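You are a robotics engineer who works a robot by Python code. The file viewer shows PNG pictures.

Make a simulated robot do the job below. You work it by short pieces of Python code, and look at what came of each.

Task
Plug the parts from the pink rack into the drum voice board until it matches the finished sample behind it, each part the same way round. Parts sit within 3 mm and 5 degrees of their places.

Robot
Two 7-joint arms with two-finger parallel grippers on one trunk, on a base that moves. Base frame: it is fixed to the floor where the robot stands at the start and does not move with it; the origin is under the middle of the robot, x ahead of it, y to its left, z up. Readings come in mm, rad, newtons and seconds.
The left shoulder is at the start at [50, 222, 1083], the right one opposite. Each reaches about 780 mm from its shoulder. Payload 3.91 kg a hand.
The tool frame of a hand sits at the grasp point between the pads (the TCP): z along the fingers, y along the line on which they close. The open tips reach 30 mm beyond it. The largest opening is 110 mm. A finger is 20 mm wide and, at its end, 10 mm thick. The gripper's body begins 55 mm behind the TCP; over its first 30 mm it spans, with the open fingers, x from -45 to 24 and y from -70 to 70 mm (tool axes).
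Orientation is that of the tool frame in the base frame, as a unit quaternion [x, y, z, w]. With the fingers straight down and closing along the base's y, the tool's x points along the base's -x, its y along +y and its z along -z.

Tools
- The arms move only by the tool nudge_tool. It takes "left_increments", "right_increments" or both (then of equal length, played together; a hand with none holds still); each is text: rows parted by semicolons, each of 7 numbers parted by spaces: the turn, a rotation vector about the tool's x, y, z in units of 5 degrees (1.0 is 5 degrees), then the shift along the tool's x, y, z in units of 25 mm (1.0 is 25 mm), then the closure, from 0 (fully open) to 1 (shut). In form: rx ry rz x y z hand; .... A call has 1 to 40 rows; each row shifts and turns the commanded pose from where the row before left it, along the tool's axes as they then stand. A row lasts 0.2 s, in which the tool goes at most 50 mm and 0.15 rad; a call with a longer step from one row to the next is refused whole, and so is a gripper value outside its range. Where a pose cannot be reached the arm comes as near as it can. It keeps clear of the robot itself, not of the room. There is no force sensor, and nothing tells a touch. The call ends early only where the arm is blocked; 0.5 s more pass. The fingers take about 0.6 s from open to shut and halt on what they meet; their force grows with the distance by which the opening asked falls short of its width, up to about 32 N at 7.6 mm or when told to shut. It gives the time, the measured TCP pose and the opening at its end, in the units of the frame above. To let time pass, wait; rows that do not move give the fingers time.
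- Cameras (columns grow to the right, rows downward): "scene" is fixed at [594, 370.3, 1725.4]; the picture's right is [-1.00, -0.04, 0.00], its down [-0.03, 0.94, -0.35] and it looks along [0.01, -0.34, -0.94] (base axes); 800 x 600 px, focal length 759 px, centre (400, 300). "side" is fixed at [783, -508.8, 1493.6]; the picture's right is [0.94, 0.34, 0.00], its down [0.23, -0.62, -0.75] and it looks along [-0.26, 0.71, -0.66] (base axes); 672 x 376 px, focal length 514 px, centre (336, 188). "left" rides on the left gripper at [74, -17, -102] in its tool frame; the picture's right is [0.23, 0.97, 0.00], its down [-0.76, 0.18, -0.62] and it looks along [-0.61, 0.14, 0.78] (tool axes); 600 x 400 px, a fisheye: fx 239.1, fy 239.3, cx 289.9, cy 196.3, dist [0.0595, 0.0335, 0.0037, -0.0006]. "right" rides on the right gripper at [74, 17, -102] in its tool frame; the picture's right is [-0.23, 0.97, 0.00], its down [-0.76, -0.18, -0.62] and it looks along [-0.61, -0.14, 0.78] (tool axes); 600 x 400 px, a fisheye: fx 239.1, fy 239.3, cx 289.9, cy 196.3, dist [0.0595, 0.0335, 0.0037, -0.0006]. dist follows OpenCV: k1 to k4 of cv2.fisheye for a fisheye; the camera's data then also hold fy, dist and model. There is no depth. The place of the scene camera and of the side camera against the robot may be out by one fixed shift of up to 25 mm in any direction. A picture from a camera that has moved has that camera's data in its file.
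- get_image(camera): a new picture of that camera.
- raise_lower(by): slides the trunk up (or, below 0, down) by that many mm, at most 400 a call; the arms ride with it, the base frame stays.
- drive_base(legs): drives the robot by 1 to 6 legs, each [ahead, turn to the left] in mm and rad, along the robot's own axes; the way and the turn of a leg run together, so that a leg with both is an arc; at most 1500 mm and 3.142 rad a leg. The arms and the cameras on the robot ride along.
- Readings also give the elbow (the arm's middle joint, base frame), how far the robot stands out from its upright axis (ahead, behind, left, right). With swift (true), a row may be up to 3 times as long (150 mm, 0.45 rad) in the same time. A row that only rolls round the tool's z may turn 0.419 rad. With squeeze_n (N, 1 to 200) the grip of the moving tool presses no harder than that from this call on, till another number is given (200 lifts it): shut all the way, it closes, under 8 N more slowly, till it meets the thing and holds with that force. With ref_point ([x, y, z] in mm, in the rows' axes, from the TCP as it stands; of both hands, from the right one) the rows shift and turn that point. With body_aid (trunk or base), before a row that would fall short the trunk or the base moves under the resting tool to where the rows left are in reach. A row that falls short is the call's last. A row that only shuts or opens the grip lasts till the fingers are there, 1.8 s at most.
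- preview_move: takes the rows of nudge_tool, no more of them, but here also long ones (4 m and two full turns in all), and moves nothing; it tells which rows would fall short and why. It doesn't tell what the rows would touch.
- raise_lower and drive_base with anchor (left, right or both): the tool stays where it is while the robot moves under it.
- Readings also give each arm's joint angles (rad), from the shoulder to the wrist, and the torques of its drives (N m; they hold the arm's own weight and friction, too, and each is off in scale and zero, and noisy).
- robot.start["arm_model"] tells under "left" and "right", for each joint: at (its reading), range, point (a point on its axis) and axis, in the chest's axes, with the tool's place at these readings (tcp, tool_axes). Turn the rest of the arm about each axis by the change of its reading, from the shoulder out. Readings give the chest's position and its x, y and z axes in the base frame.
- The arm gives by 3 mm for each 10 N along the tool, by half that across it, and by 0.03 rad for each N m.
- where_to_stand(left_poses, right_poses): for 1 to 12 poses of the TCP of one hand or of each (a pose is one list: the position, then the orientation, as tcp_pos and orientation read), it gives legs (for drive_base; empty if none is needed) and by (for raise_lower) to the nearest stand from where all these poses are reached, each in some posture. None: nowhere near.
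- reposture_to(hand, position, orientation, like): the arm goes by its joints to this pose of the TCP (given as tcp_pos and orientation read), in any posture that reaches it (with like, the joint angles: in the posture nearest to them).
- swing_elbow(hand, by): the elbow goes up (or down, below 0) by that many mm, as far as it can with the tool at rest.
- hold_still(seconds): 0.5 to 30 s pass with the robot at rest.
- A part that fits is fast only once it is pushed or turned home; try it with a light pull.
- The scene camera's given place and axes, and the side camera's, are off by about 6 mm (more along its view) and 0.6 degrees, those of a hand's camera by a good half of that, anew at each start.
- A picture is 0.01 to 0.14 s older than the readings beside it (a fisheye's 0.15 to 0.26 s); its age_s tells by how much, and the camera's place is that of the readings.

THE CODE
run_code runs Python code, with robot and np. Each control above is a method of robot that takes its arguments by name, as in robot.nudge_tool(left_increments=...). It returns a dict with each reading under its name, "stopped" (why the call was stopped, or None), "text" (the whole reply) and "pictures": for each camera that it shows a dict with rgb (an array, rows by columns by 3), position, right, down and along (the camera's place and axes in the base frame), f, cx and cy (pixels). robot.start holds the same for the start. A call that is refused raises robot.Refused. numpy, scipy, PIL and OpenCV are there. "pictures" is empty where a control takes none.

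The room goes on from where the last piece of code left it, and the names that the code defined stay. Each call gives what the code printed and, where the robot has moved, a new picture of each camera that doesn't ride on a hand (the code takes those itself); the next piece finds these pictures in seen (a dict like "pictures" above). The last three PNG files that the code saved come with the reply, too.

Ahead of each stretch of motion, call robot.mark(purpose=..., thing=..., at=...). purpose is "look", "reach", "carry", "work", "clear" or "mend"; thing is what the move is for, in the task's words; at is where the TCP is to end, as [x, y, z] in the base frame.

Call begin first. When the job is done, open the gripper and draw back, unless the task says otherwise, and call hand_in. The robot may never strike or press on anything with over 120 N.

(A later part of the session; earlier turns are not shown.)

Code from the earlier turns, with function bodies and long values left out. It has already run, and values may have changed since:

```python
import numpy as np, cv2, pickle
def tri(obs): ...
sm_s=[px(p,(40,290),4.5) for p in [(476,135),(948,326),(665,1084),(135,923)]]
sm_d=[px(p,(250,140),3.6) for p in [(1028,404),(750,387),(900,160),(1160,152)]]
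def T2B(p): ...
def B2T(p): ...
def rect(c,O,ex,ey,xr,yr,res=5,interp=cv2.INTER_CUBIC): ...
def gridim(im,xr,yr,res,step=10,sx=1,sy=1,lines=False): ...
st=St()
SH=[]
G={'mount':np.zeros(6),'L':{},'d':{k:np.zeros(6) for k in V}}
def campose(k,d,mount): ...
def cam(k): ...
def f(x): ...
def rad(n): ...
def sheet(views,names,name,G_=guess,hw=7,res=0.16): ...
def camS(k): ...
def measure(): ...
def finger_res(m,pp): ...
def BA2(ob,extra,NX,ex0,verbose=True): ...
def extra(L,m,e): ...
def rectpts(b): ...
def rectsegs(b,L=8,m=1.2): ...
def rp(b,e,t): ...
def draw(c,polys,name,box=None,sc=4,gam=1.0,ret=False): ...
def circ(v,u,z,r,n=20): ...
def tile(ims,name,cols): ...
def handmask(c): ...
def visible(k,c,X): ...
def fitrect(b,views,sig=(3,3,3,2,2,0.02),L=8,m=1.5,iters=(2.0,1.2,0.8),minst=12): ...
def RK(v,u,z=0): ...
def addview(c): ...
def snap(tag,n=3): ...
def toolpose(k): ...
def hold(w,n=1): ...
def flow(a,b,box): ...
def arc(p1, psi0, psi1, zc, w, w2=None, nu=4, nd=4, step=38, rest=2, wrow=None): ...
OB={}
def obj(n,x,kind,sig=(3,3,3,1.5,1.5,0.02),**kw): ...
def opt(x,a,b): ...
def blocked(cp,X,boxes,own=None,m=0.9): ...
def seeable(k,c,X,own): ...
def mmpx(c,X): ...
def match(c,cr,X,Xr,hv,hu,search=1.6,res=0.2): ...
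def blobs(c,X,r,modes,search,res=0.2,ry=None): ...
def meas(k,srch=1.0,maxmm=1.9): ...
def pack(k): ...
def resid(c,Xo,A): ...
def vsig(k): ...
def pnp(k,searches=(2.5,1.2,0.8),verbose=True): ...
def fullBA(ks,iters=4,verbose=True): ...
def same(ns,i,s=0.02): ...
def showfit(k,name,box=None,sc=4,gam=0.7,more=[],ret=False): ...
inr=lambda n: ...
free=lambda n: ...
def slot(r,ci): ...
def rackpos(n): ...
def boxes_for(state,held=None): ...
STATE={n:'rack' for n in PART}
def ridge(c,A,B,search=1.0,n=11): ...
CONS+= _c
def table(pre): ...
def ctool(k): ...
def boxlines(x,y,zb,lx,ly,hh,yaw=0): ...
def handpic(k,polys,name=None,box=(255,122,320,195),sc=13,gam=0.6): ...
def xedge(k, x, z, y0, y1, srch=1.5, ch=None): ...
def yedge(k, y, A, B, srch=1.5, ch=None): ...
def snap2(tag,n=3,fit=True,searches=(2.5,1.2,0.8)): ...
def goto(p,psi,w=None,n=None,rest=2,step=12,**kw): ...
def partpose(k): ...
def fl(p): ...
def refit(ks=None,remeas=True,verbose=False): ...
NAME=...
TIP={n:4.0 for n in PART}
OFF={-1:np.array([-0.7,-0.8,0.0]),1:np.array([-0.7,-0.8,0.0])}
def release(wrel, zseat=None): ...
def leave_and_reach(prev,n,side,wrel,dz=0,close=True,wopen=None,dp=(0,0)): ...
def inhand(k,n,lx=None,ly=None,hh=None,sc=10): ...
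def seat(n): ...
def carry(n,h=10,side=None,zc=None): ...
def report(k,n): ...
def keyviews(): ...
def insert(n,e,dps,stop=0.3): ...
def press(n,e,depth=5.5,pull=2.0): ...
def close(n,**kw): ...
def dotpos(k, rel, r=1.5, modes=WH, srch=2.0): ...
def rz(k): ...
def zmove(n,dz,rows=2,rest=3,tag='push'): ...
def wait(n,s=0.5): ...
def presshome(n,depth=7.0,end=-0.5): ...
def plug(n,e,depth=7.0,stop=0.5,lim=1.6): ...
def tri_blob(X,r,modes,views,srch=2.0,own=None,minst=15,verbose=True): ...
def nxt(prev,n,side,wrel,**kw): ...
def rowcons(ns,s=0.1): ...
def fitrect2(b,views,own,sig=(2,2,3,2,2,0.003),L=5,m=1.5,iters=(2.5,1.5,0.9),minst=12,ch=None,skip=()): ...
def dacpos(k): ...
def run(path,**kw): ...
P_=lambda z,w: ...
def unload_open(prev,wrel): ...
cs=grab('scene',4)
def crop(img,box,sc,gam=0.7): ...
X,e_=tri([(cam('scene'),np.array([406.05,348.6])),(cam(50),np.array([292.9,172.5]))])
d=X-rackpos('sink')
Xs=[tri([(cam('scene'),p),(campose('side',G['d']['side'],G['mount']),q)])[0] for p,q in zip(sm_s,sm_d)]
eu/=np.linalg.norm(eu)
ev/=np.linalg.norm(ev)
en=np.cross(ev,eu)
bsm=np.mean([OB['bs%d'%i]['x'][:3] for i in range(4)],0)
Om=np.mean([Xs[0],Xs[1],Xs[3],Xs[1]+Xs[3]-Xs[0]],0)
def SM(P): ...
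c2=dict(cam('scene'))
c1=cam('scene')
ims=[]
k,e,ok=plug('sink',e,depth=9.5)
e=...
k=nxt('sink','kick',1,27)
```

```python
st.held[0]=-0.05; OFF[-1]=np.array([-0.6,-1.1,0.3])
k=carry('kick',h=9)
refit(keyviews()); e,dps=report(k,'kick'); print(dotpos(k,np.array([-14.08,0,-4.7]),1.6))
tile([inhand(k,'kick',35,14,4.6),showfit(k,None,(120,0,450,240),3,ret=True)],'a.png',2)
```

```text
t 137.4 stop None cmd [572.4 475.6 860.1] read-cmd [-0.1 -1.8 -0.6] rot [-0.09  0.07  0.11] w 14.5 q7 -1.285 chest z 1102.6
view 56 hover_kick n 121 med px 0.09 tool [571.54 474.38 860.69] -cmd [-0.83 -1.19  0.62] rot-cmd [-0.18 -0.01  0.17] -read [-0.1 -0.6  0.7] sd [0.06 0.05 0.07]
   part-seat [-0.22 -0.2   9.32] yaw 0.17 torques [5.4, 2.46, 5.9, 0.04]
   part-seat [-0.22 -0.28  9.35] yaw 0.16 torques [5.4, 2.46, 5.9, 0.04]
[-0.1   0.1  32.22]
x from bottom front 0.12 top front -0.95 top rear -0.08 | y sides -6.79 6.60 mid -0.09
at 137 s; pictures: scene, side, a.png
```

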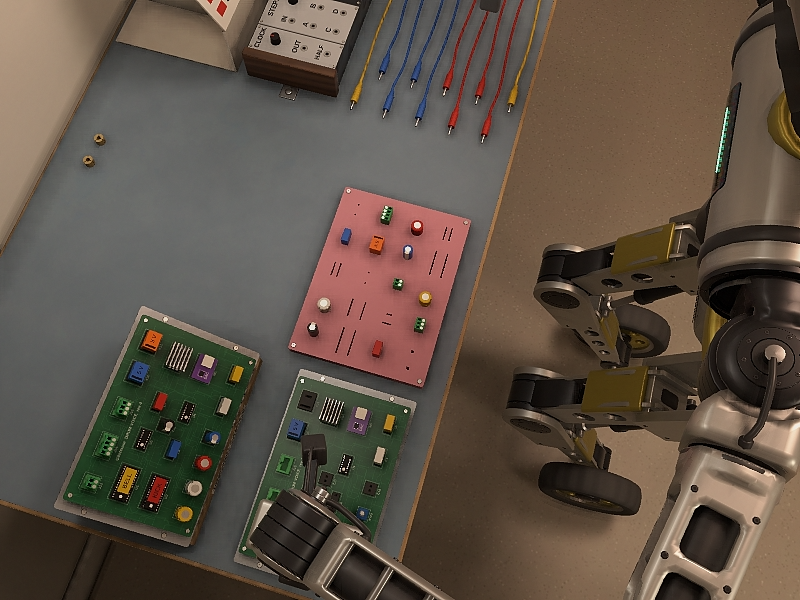

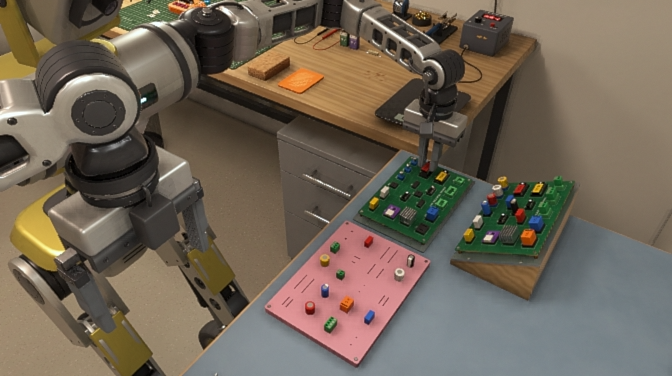

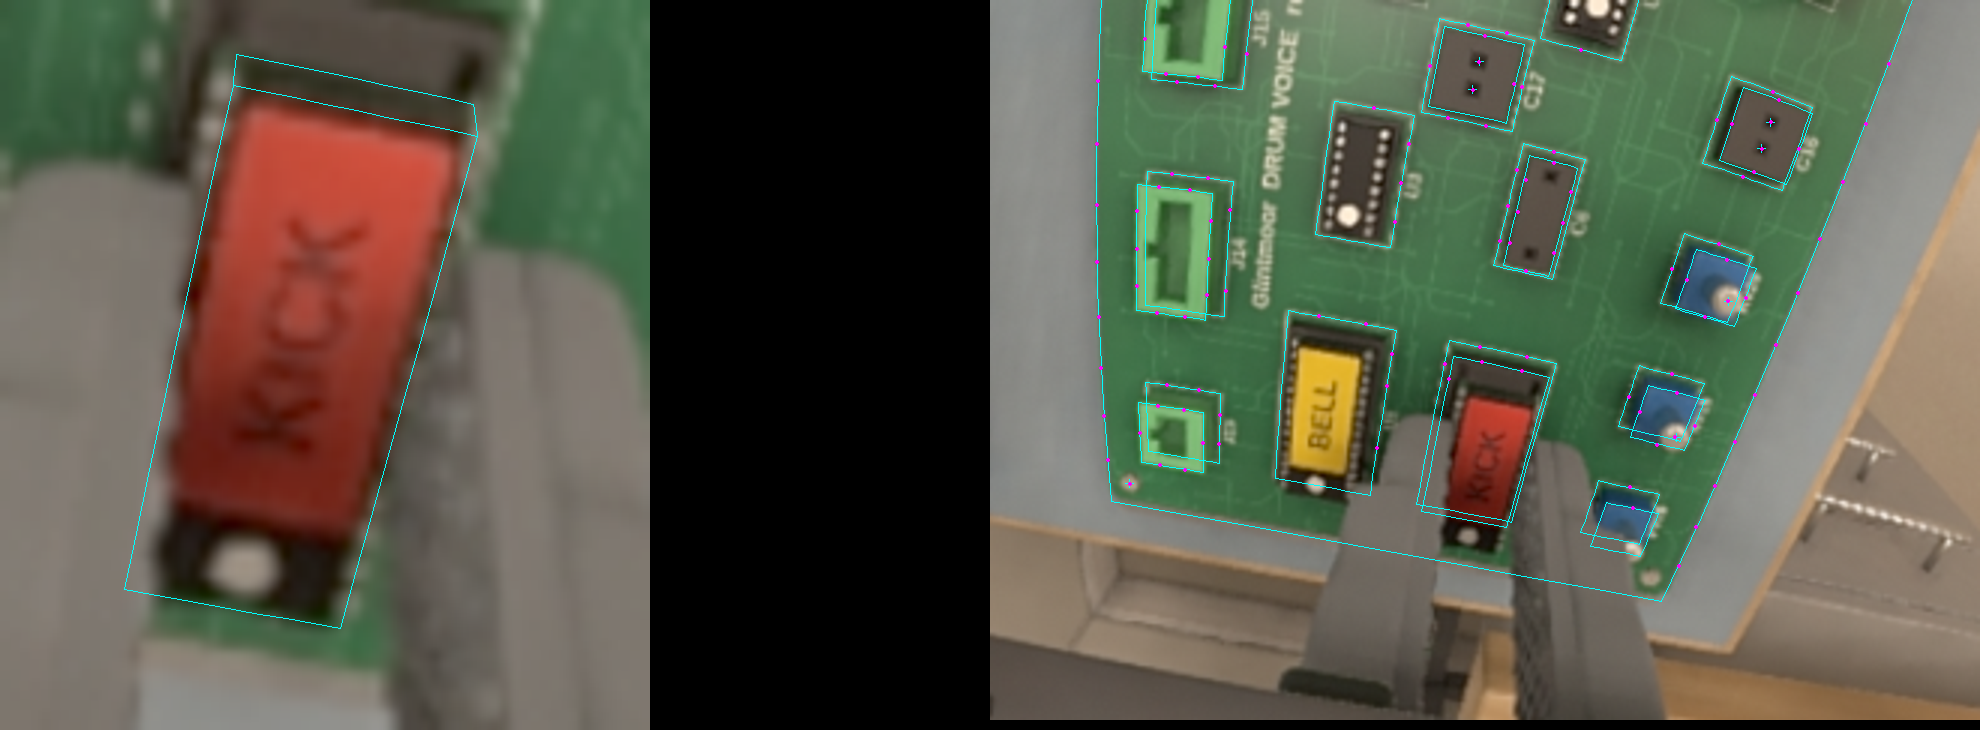

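```python
k,e,ok=plug('kick',e,depth=9.0)
if ok: k,e=zmove('kick',1.6,rows=2,rest=3,tag='pull')
print(dotpos(k,np.array([-14.08,0,-4.7]),1.6))
```

```text
t 138.7 stop None cmd [572.6 475.9 851.2] read-cmd [-0.9 -0.5 -0. ] rot [-0.09  0.07  0.11] w 14.5 q7 -1.286 chest z 1102.6
view 57 in_kick n 118 med px 0.07 tool [571.62 474.72 851.98] -cmd [-0.97 -1.14  0.77] rot-cmd [-0.17 -0.01  0.14] -read [-0.1 -1.   0.2] sd [0.05 0.04 0.06]
   part-seat [-0.11 -0.01  0.66] yaw 0.14 torques [5.2, 2.38, 5.53, 0.05]
t 140.0 stop None cmd [572.6 475.9 842.3] read-cmd [ 0.9 -1.1  6.9] rot [ 0.09 -0.07  0.2 ] w 14.5 q7 -1.286 chest z 1102.3
view 58 push_kick n 118 med px 0.06 tool [571.81 474.74 851.08] -cmd [-0.78 -1.11  8.76] rot-cmd [-0.02 -0.09  0.2 ] -read [-0.6 -0.6  1.3] sd [0.05 0.04 0.06]
   part-seat [ 0.12  0.11 -0.24] yaw 0.19 torques [1.53, 1.01, 1.68, -0.01]
t 141.1 stop None cmd [572.6 475.9 852.7] read-cmd [ 1.  -1.1 -3.5] rot [-0.34  0.12  0.04] w 14.5 q7 -1.286 chest z 1103.4
view 59 pull_kick n 117 med px 0.08 tool [571.87 474.87 851.07] -cmd [-0.72 -0.99 -1.61] rot-cmd [-0.23  0.04  0.15] -read [-0.6  0.1  0.6] sd [0.05 0.04 0.06]
   part-seat [ 0.11  0.11 -0.25] yaw 0.15 torques [6.55, 2.49, 7.4, -0.27]
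   readings z - seat -0.12
[-0.12  0.08 32.22]
at 141 s; pictures: scene, side
```

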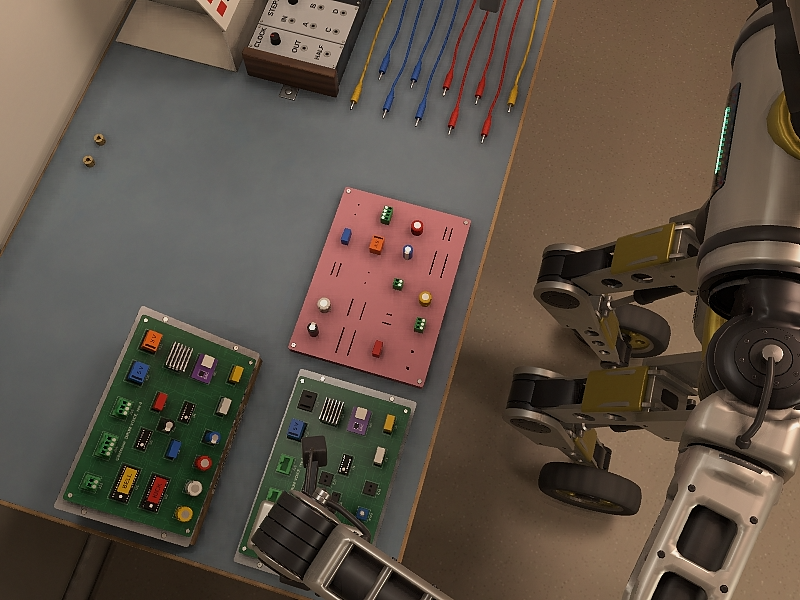

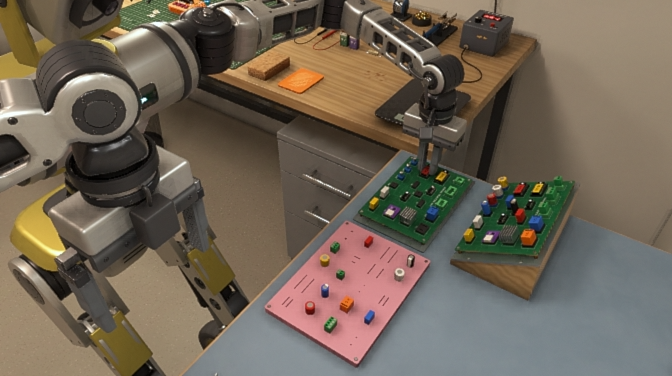

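```python
gone=lambda n:(lambda s:s[n]!='rack')
RH={}
for n in('fwhite','fyellow','fred','fblue'): RH[n]=[(0,7.5,.9,None),(0,-7.5,.9,None)]
RH['sink']=[(0,11,1.5,None),(0,-11,1.5,None)]
RH['brelay']=[(0,7.3,6.0,.8),(0,-5.05,3.6,.8)]
for n in('chipA','chipD'): RH[n]=[(3.8,0,.7,9.4),(-3.8,0,.7,9.4)]
for n in('bell','kick'): RH[n]=[(7.6,0,.7,17),(-7.6,0,.7,17)]
RH['dac']=[(8.9,0,.7,12),(-8.9,0,.7,12)]
for n,hs in RH.items():
    for j,(dv,du,r_,ry) in enumerate(hs):
        nm_='rh_%s%d'%(n,j); obj(nm_,rackpos(n)+[dv,du,0],'blob',sig=(.5,.5,1,1,1,.01),r=r_,ry=ry,modes=[(-.8,-.1,-.1)],when=gone(n),hand=True,sg=.25,minst=10)
        CONS.append(({(nm_,2):1,('rack',2):-1},0,0.1))
refit(keyviews()); table(('rh_','rack'))
OFF[-1]=np.array([-0.6,-0.6,0.4])
k=nxt('kick','fred',-1,21)
tile([inhand(k,'fred'),showfit(k,None,(120,0,450,240),3,ret=True)],'a.png',2)
```

```text
rack [598.29 145.59 812.55 175.89 237.66] 0.11 [0.09 0.1  0.14] 462
rh_fwhite0 [619.27 153.1  812.58   0.     0.  ] 0.0 [0.12 0.13 0.17] 8
rh_fwhite1 [619.29 138.13 812.57   0.     0.  ] 0.0 [0.12 0.13 0.17] 8
rh_fyellow0 [661.37  63.45 812.54   0.     0.  ] 0.0 [0.15 0.15 0.17] 4
rh_fyellow1 [661.29  48.49 812.55   0.     0.  ] 0.0 [0.22 0.18 0.17] 2
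rh_fred0 [577.14 242.91 812.55   0.     0.  ] 0.0 [0.5  0.5  0.17] 0
rh_fred1 [577.14 227.91 812.55   0.     0.  ] 0.0 [0.5  0.5  0.17] 0
rh_fblue0 [661.29 108.27 812.55   0.     0.  ] 0.0 [0.5  0.5  0.17] 0
rh_fblue1 [661.29  93.27 812.55   0.     0.  ] 0.0 [0.5  0.5  0.17] 0
rh_sink0 [535.18 246.28 812.55   0.     0.  ] 0.0 [0.17 0.18 0.17] 4
rh_sink1 [535.36 224.26 812.55   0.     0.  ] 0.0 [0.2  0.21 0.17] 2
rh_brelay0 [577.19 197.98 812.56   0.     0.  ] 0.0 [0.25 0.27 0.17] 2
rh_brelay1 [577.35 185.44 812.56   0.     0.  ] 0.0 [0.14 0.15 0.17] 6
rh_chipA0 [665.04 145.75 812.54   0.     0.  ] 0.0 [0.14 0.14 0.17] 6
rh_chipA1 [657.39 145.68 812.55   0.     0.  ] 0.0 [0.13 0.14 0.17] 6
rh_chipD0 [539.35  55.51 812.54   0.     0.  ] 0.0 [0.16 0.16 0.17] 6
rh_chipD1 [531.83  55.39 812.56   0.     0.  ] 0.0 [0.16 0.16 0.17] 6
rh_bell0 [543.06 100.4  812.55   0.     0.  ] 0.0 [0.17 0.15 0.17] 4
rh_bell1 [527.88 100.37 812.55   0.     0.  ] 0.0 [0.18 0.15 0.17] 4
rh_kick0 [626.68 235.49 812.55   0.     0.  ] 0.0 [0.5  0.5  0.17] 0
rh_kick1 [611.48 235.49 812.55   0.     0.  ] 0.0 [0.5  0.5  0.17] 0
rh_dac0 [627.68 190.48 812.56   0.     0.  ] 0.0 [0.18 0.21 0.17] 4
rh_dac1 [610.27 190.56 812.55   0.     0.  ] 0.0 [0.5  0.5  0.17] 0
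t 141.7 stop None cmd [572.6 475.9 852.7] read-cmd [-1.5 -0.8  2.1] rot [-0.34  0.12  0.04] w 20.7 q7 -1.286 chest z 1103.6
t 146.0 stop None cmd [577.7 236.  846.2] read-cmd [ 0.5 -1.2 -0.3] rot [-0.18  0.14  0.02] w 7.9 q7 -0.522 chest z 1103.6
view 60 grip_fred n 51 med px 0.05 tool [576.85 235.05 845.91] -cmd [-0.89 -0.97 -0.25] rot-cmd [-0.2   0.06  0.19] -read [-0.2  0.3  0.2] sd [0.06 0.05 0.07]
slot in tool frame [-0.48 -0.33 33.35]
x from bottom front -0.92 top front -0.59 top rear 0.06 | y sides -4.33 4.16 mid -0.09
at 146 s; pictures: scene, side, a.png
```

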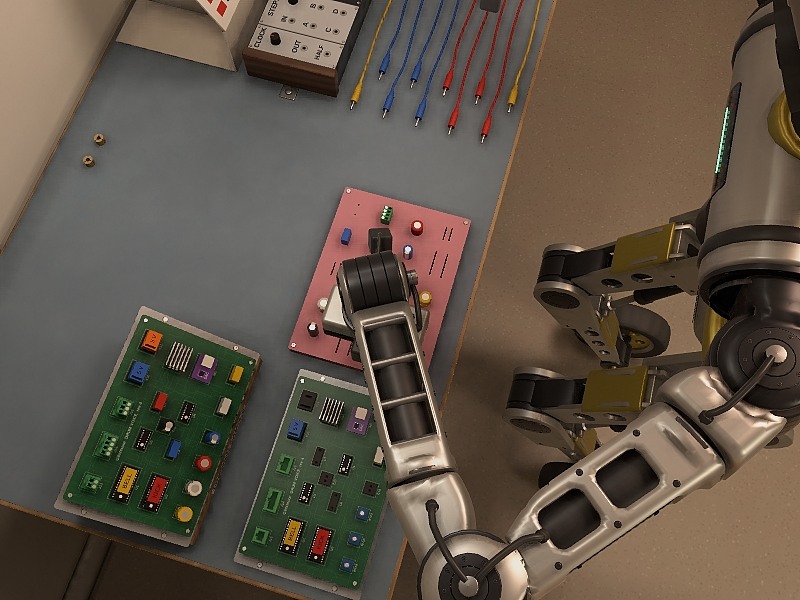

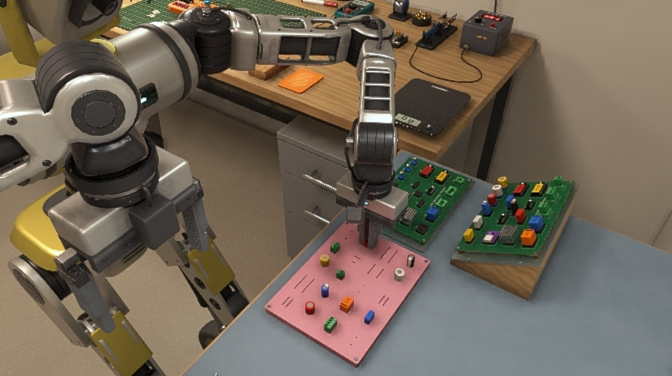

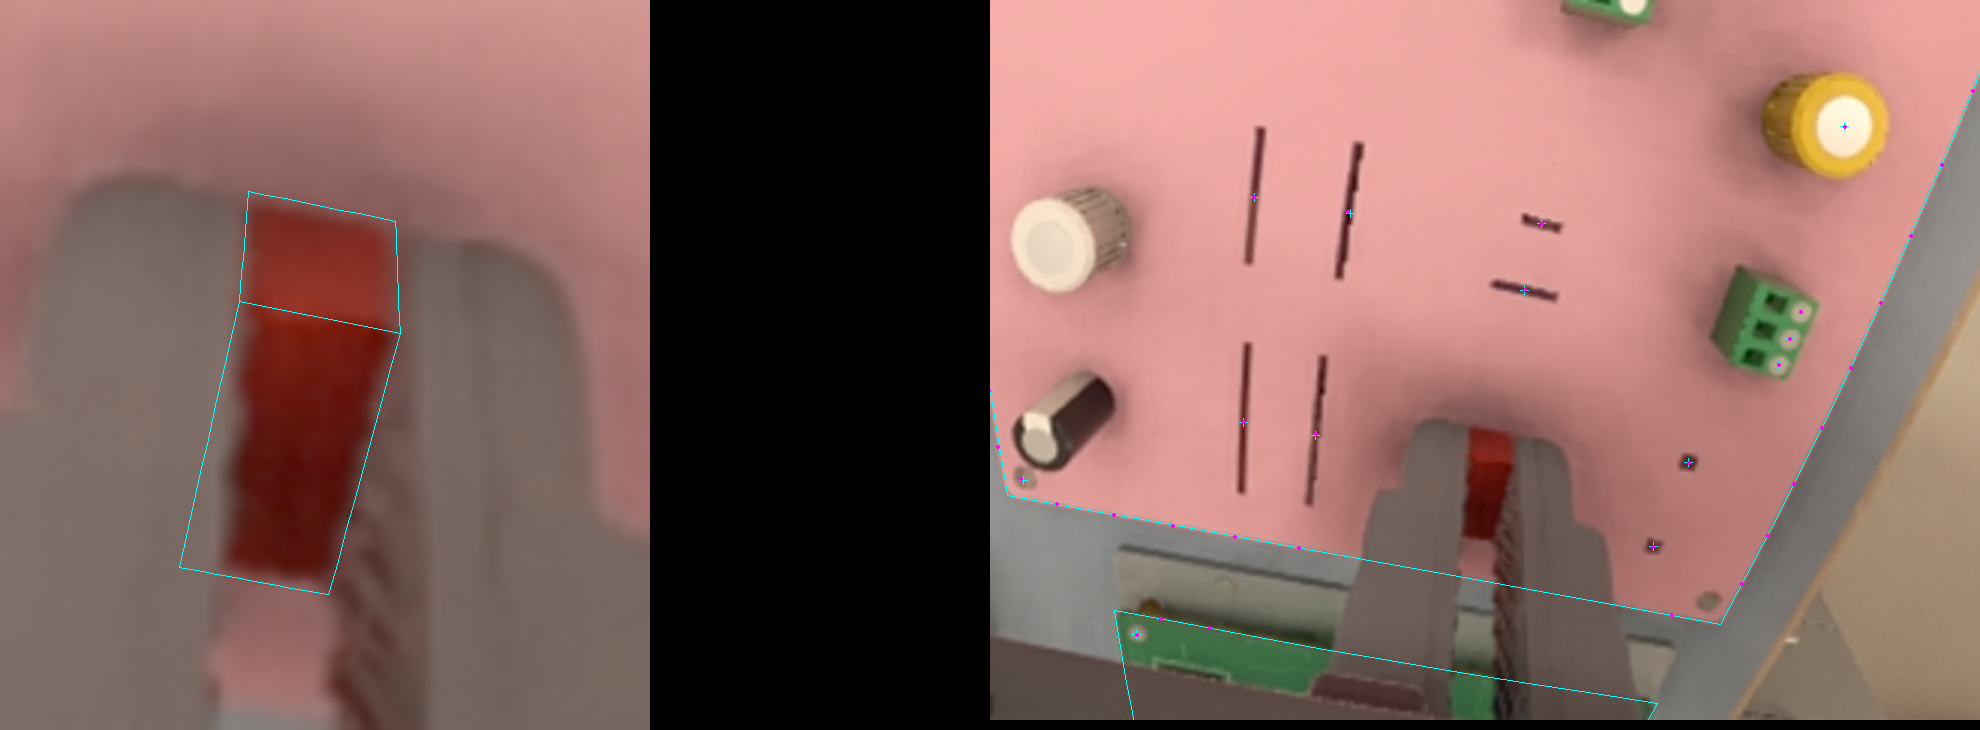

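```python
st.held[0]=-0.5; OFF[-1]=np.array([-0.8,-1.0,0.2]); ZADD=0.0
k=carry('fred',h=9)
refit(keyviews()); e,dps=report(k,'fred')
tile([inhand(k,'fred'),showfit(k,None,(120,0,450,240),3,ret=True)],'a.png',2)
```

```text
t 149.1 stop None cmd [606.6 381.6 861.2] read-cmd [-1.  -2.  -0.4] rot [-0.27  0.21  0.04] w 7.9 q7 -1.009 chest z 1099.4
view 61 hover_fred n 91 med px 0.07 tool [605.99 380.3  861.04] -cmd [-0.66 -1.29 -0.13] rot-cmd [-0.28  0.08  0.18] -read [0.6 0.3 0.4] sd [0.06 0.06 0.07]
   part-seat [ 0.09 -0.46  8.67] yaw 0.18 torques [6.81, 0.86, 6.0, 0.18]
   part-seat [ 0.09 -0.49  8.66] yaw 0.18 torques [6.81, 0.86, 6.0, 0.18]
x from bottom front -0.61 top front -1.06 top rear 0.22 | y sides -4.35 4.17 mid -0.09
at 149 s; pictures: scene, side, a.png
```

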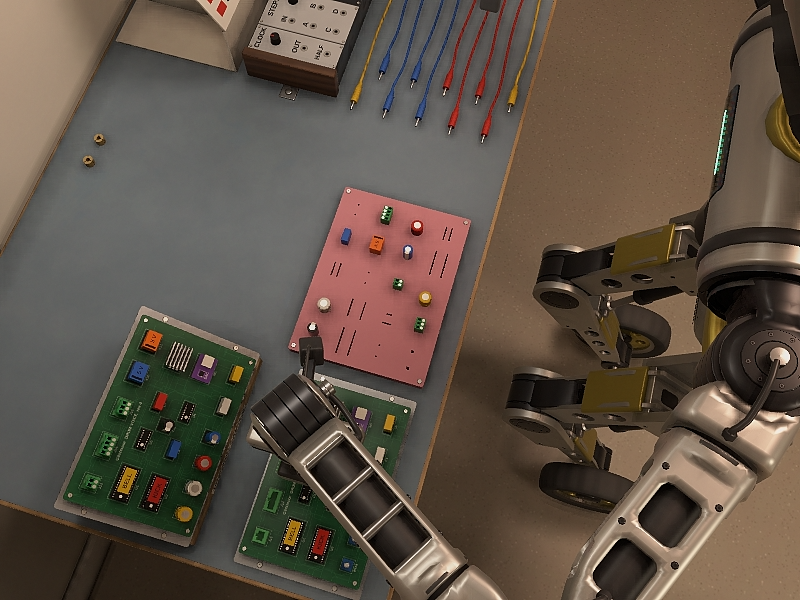

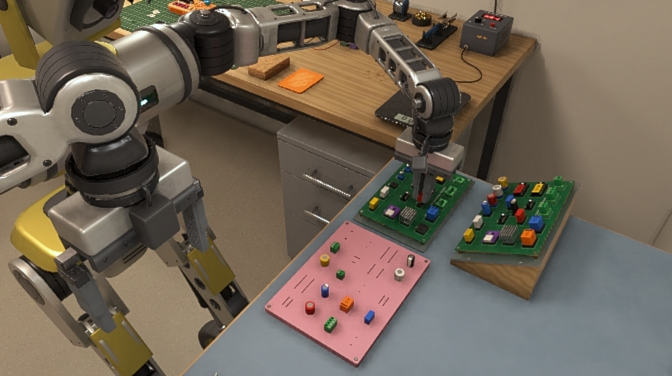

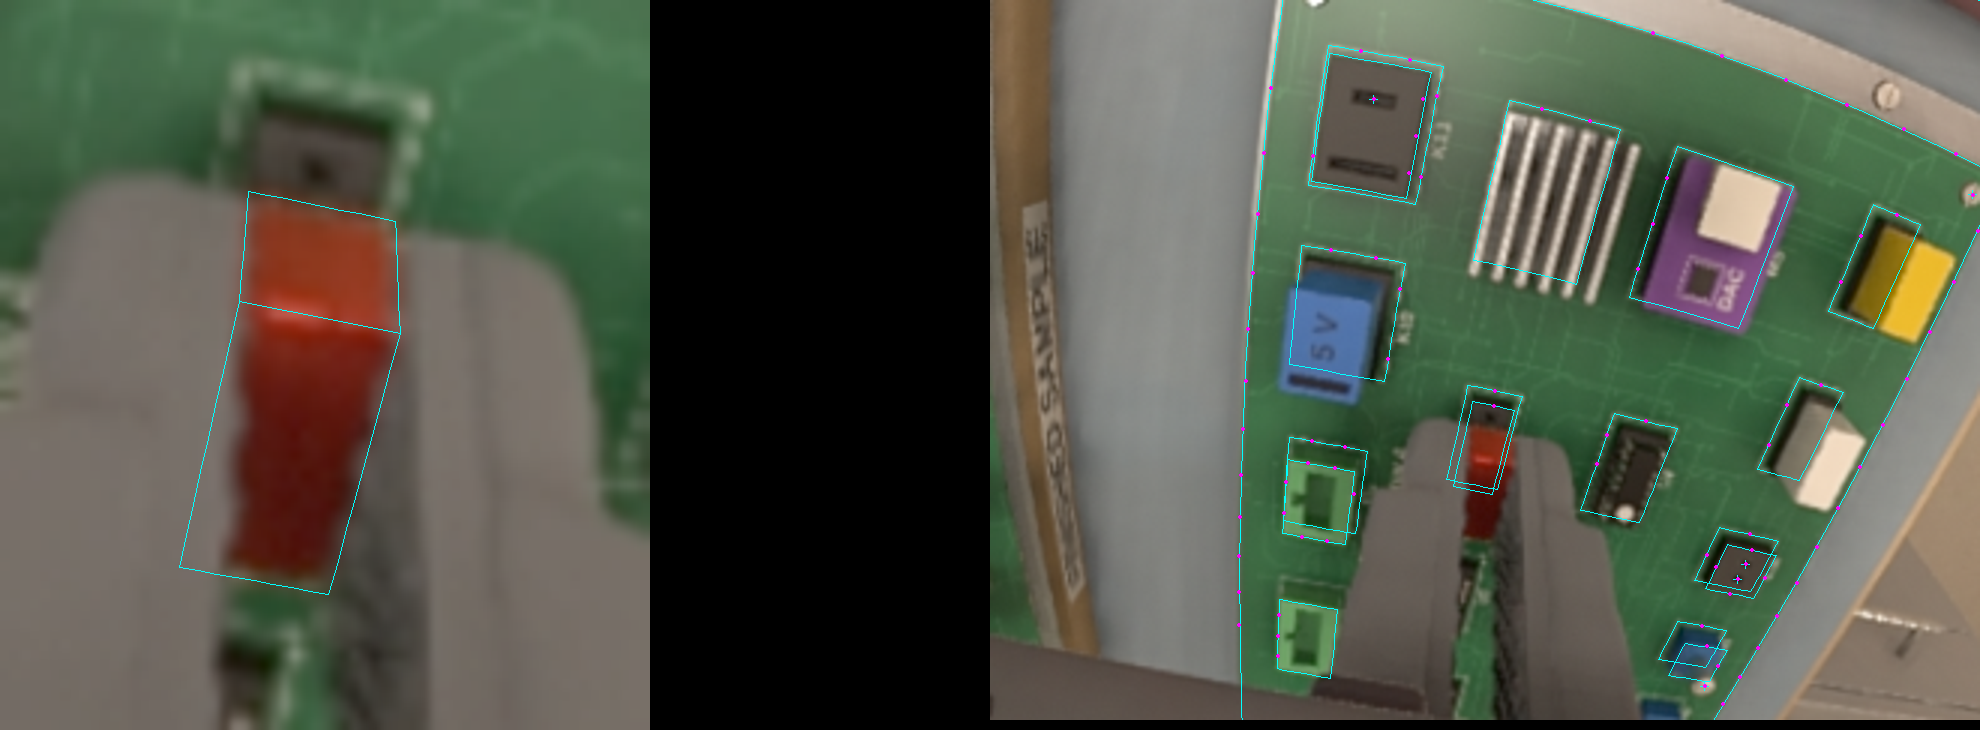

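```python
st.held[:2]=[-0.45,-0.1]; e,dps=report(k,'fred')
k,e,ok=plug('fred',e,depth=10.0)
if ok: k,e=zmove('fred',1.6,rows=2,rest=3,tag='pull')
```

```text
part-seat [ 0.19 -0.54  8.66] yaw 0.18 torques [6.81, 0.86, 6.0, 0.18]
t 150.4 stop None cmd [606.5 382.1 853. ] read-cmd [ 0.1 -2.1 -1.6] rot [-0.27  0.21  0.04] w 7.9 q7 -1.011 chest z 1099.4
view 62 in_fred n 83 med px 0.07 tool [605.87 380.59 852.97] -cmd [-0.58 -1.53 -0.04] rot-cmd [-0.24  0.1   0.18] -read [-0.2  0.1  1.3] sd [0.05 0.05 0.07]
   part-seat [ 0.09 -0.19  0.63] yaw 0.18 torques [7.38, 1.52, 6.49, 0.35]
t 151.7 stop None cmd [606.5 382.1 842.3] read-cmd [ 0.  -2.   8.9] rot [-0.16 -0.02  0.04] w 7.9 q7 -1.012 chest z 1099.0
view 63 push_fred n 82 med px 0.07 tool [605.85 380.83 852.18] -cmd [-0.61 -1.3   9.84] rot-cmd [-0.15 -0.12  0.19] -read [-0.3 -0.4  0.4] sd [0.05 0.05 0.07]
   part-seat [ 0.19  0.1  -0.16] yaw 0.2 torques [2.55, 0.25, 1.75, -0.23]
t 152.8 stop None cmd [606.5 382.1 853.8] read-cmd [ 1.4  0.4 -0.4] rot [-0.27  0.21  0.04] w 7.9 q7 -1.014 chest z 1099.5
view 64 pull_fred n 81 med px 0.08 tool [606.31 381.02 852.59] -cmd [-0.14 -1.1  -1.19] rot-cmd [-0.3   0.14  0.13] -read [-1.4 -0.7 -1.7] sd [0.05 0.05 0.07]
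   part-seat [0.5  0.21 0.25] yaw 0.13 torques [8.06, 1.14, 6.4, -0.37]
   readings z - seat 1.88
at 153 s; pictures: scene, side
```

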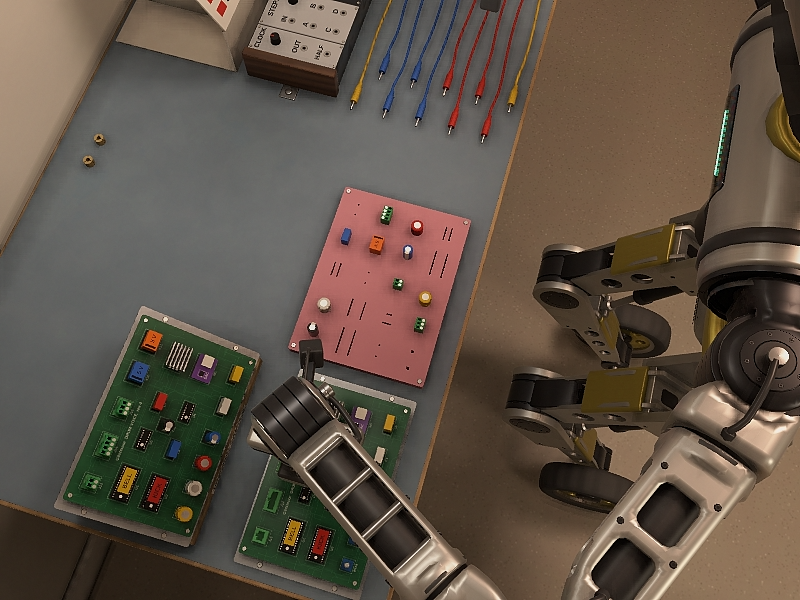

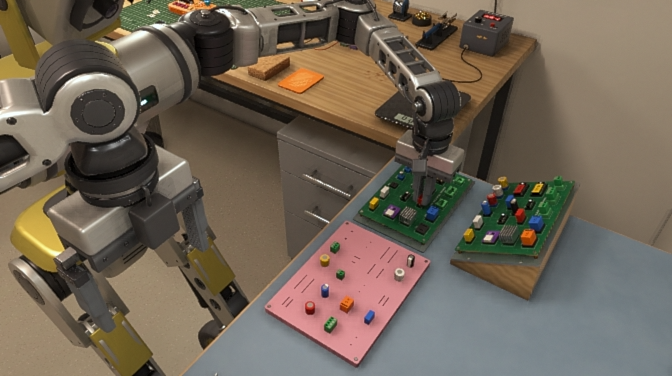

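```python
robot.mark(purpose='work',thing='red film capacitor into its socket',at=fl([605.9,380.8,852.2]))
k,e=presshome('fred',17.0)
k,e=zmove('fred',1.6,rows=2,rest=3,tag='pull')
```

```text
t 154.1 stop None cmd [606.5 382.1 835.2] read-cmd [-0.3 -0.7 15.9] rot [ 0.04 -0.32  0.2 ] w 7.9 q7 -1.014 chest z 1089.9
view 65 push_fred n 83 med px 0.08 tool [606.25 380.74 851.6 ] -cmd [-0.2  -1.39 16.42] rot-cmd [-0.04 -0.32  0.27] -read [-0.3 -0.5  0.4] sd [0.05 0.05 0.07]
   part-seat [ 0.71  0.07 -0.74] yaw 0.27 torques [-1.07, -0.6, -1.59, -0.6]
t 155.4 stop None cmd [606.5 382.1 853.2] read-cmd [-1.4 -1.4 -0.4] rot [-0.07 -0.09  0.2 ] w 7.9 q7 -1.011 chest z 1090.6
view 66 pull_fred n 82 med px 0.06 tool [605.68 380.56 853.13] -cmd [-0.78 -1.57 -0.07] rot-cmd [-0.17 -0.03  0.18] -read [0.2 0.  0.1] sd [0.05 0.05 0.07]
   part-seat [-0.03 -0.18  0.79] yaw 0.18 torques [7.27, 1.05, 6.02, -0.12]
   readings z - seat 1.45
at 155 s; pictures: scene, side
```

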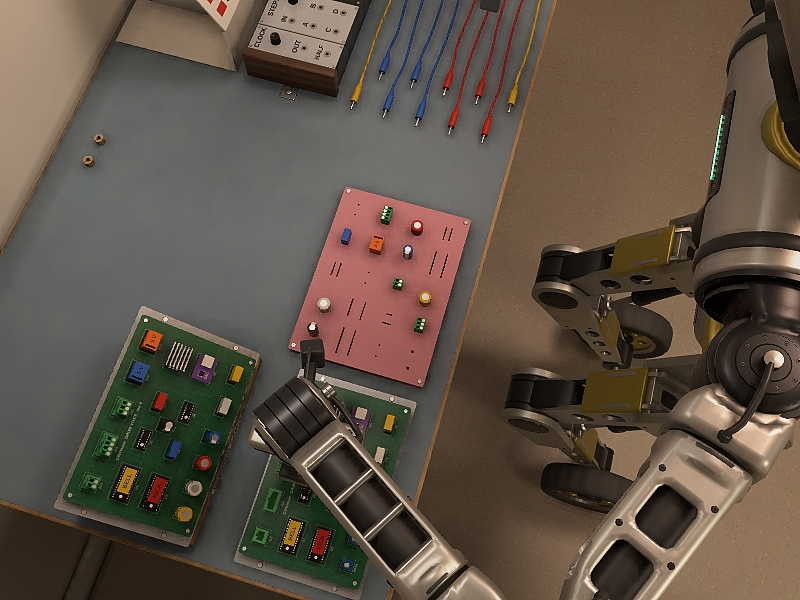

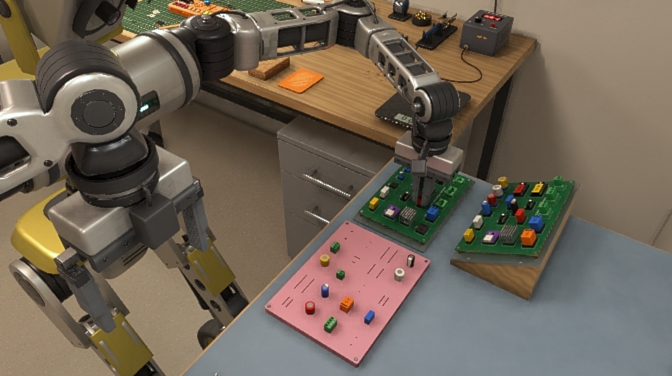

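```python
inhand(66,'fred'); inhand(63,'fred')
st.zs=851.9
k,e=presshome('fred',7.5)
def unload_open(prev,wrel):
    c=B2T(st.p); robot.mark(purpose='clear',thing=NAME[prev],at=fl([c[0],c[1],st.zs+20]))
    path=[]
    if c[2]<st.zs-2: path=[(T2B([c[0],c[1],st.zs-1.8]),st.R,st.w)]
    p=path[-1][0] if path else st.p
    run(path+[(p,st.R,wrel)]); STATE[prev]='board'; st.held=None
OFF[-1]=np.array([-0.7,-0.4,0.1])
k=nxt('fred','fblue',-1,17)
tile([inhand(k,'fblue'),showfit(k,None,(120,0,450,240),3,ret=True)],'a.png',2)
```

```text
x from bottom front -0.72 top front -1.17 top rear 0.12 | y sides -4.39 4.17 mid -0.11
x from bottom front -0.75 top front -1.13 top rear 0.14 | y sides -4.39 5.09 mid 0.35
t 156.7 stop None cmd [606.5 382.1 844.4] read-cmd [ 0.2 -1.6  5.8] rot [-0.14 -0.18  0.04] w 7.9 q7 -1.011 chest z 1089.9
view 67 push_fred n 80 med px 0.07 tool [605.8  380.63 851.84] -cmd [-0.66 -1.5   7.44] rot-cmd [-0.15 -0.23  0.19] -read [-0.1 -0.2  0.8] sd [0.05 0.05 0.07]
   part-seat [ 0.2 -0.1 -0.5] yaw 0.19 torques [3.36, 0.57, 2.49, -0.19]
t 157.4 stop None cmd [606.5 382.1 850. ] read-cmd [-1.4 -2.1  0.8] rot [0.07 0.09 0.04] w 16.7 q7 -1.007 chest z 1083.4
t 161.9 stop None cmd [662.  101.2 846.5] read-cmd [0.7 0.4 1.1] rot [0.07 0.09 0.02] w 8.0 q7 -0.489 chest z 1088.3
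view 68 grip_fblue n 59 med px 0.08 tool [661.17 101.5  847.88] -cmd [-0.8   0.3   1.43] rot-cmd [-0.   -0.08  0.13] -read [-0.8  0.1  0.2] sd [0.05 0.05 0.1 ]
slot in tool frame [ 0.7  -0.04 35.33]
x from bottom front -0.02 top front -0.21 top rear 0.57 | y sides -4.62 3.94 mid -0.34
at 162 s; pictures: scene, side, a.png
```

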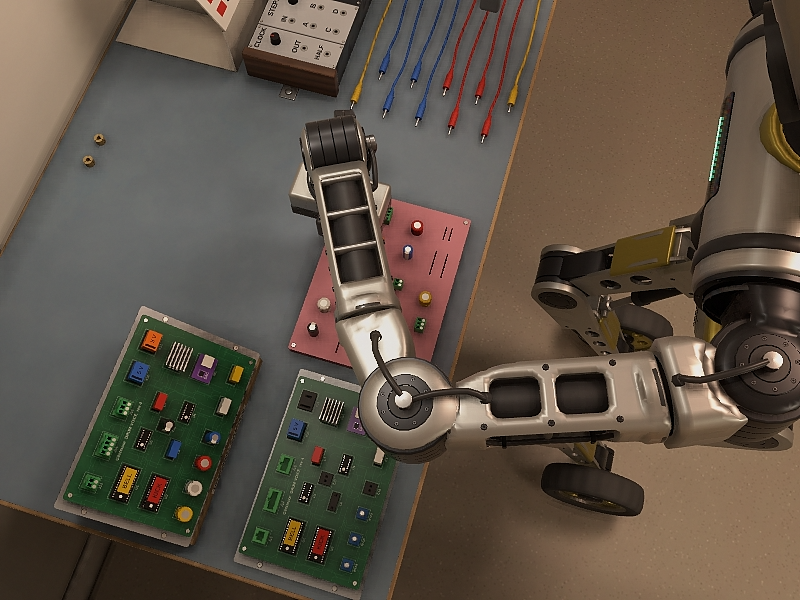

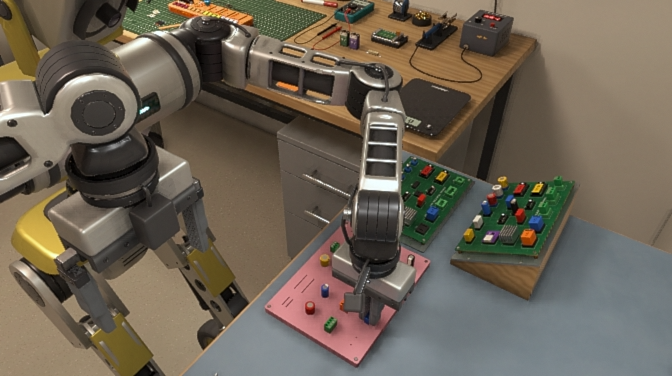

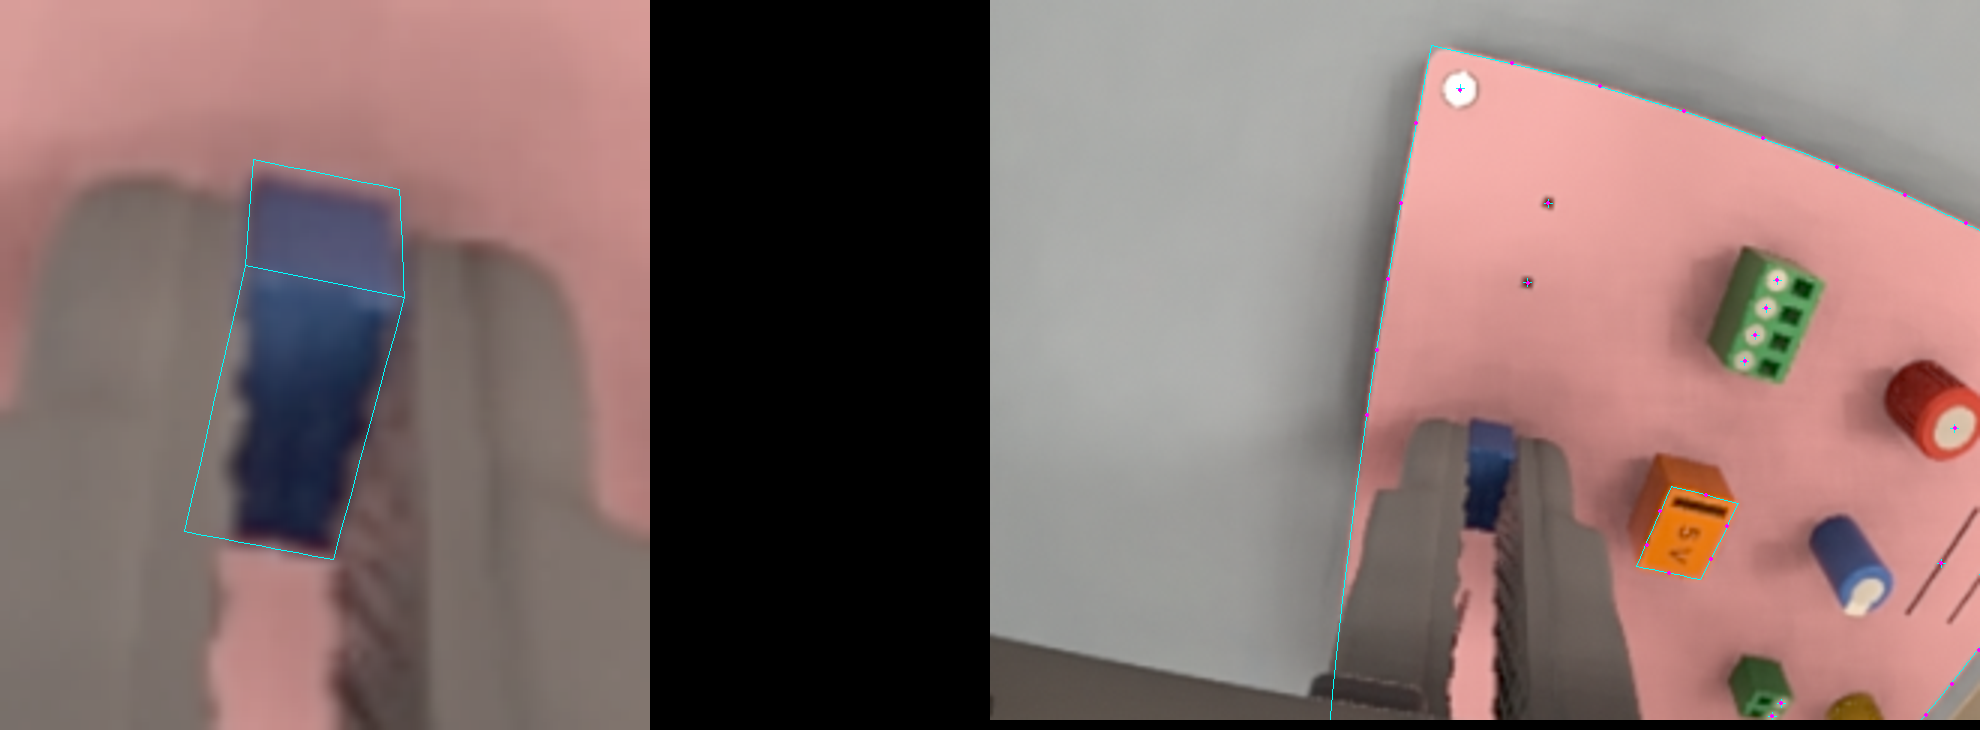

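```python
st.held[0]=0.3; OFF[-1]=np.array([-0.75,-1.15,0.1])
k=carry('fblue',h=9)
refit(keyviews()); e,dps=report(k,'fblue')
tile([inhand(k,'fblue'),showfit(k,None,(120,0,450,240),3,ret=True)],'a.png',2)
```

```text
t 166.4 stop None cmd [572.6 426.5 863.2] read-cmd [ 0.3 -1.3  0.1] rot [0.07 0.09 0.04] w 7.7 q7 -1.117 chest z 1088.3
view 69 hover_fblue n 113 med px 0.08 tool [572.82 425.26 863.89] -cmd [ 0.22 -1.2   0.67] rot-cmd [ 0.03 -0.03  0.19] -read [ 0.2 -0.6  0.6] sd [0.06 0.06 0.06]
   part-seat [ 0.99 -0.04  9.57] yaw 0.19 torques [5.87, 1.85, 5.89, 0.1]
   part-seat [ 0.99 -0.05  9.56] yaw 0.18 torques [5.87, 1.85, 5.89, 0.1]
x from bottom front 0.26 top front -0.45 top rear -0.24 | y sides -4.63 5.37 mid 0.37
at 166 s; pictures: scene, side, a.png
```

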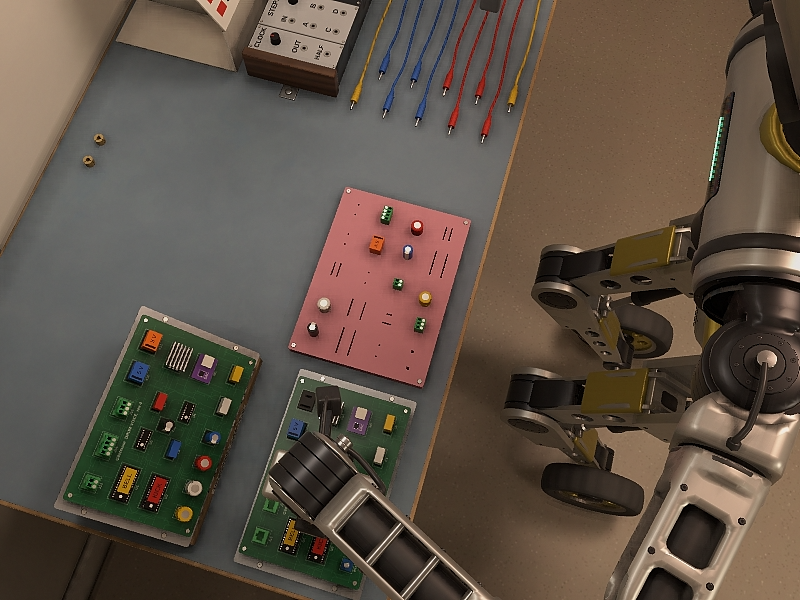

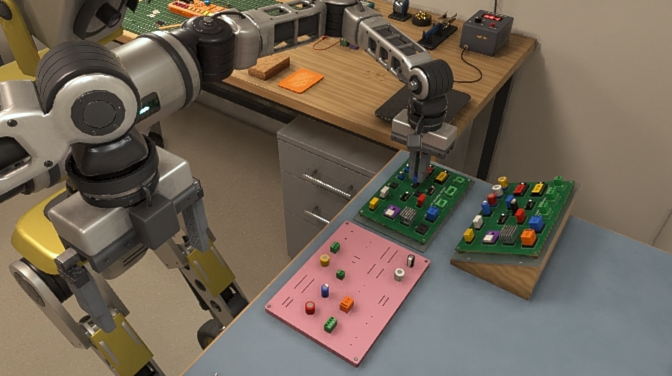

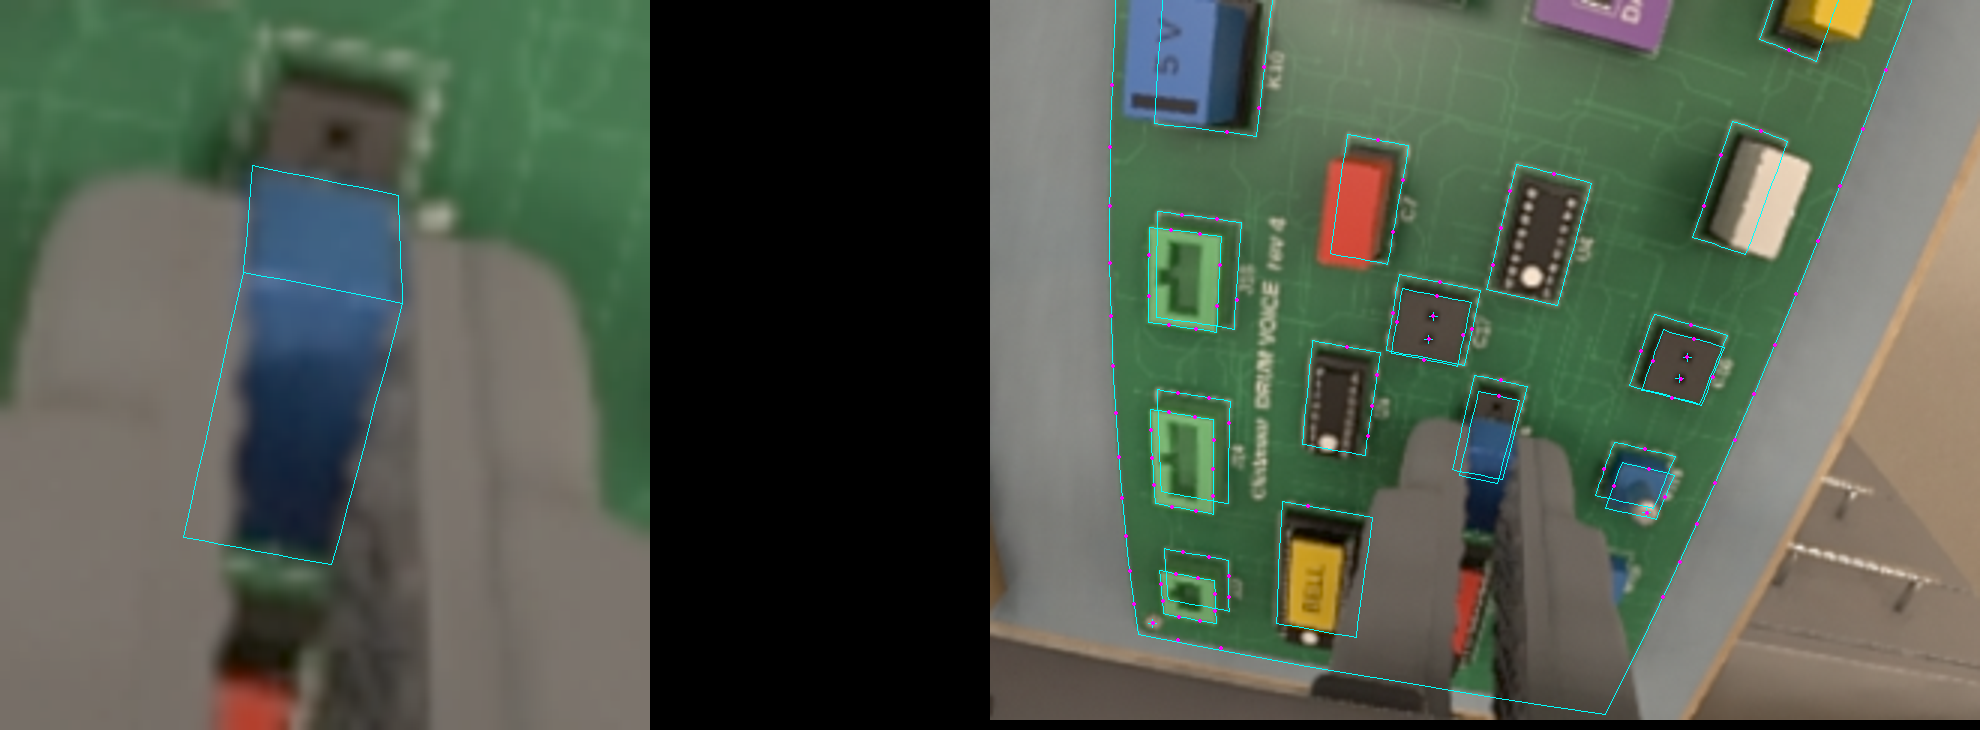

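```python
st.held[:2]=[0.38,-0.1]; e,dps=report(k,'fblue')
k,e,ok=plug('fblue',e*[0.8,1,1],depth=7.5)
```

```text
part-seat [ 1.09 -0.13  9.56] yaw 0.18 torques [5.87, 1.85, 5.89, 0.1]
t 167.7 stop None cmd [571.7 426.6 854.2] read-cmd [-0.8 -2.3  2. ] rot [-0.05 -0.25  0.2 ] w 7.7 q7 -1.115 chest z 1088.3
view 70 in_fblue n 106 med px 0.06 tool [570.4  425.45 856.82] -cmd [-1.33 -1.15  2.65] rot-cmd [-0.01 -0.2   0.19] -read [-0.5  0.6  0.5] sd [0.05 0.05 0.06]
   part-seat [-1.22 -0.03  2.51] yaw 0.19 torques [3.99, 1.68, 4.19, 0.14]
   NOT IN
at 168 s; pictures: scene, side
```

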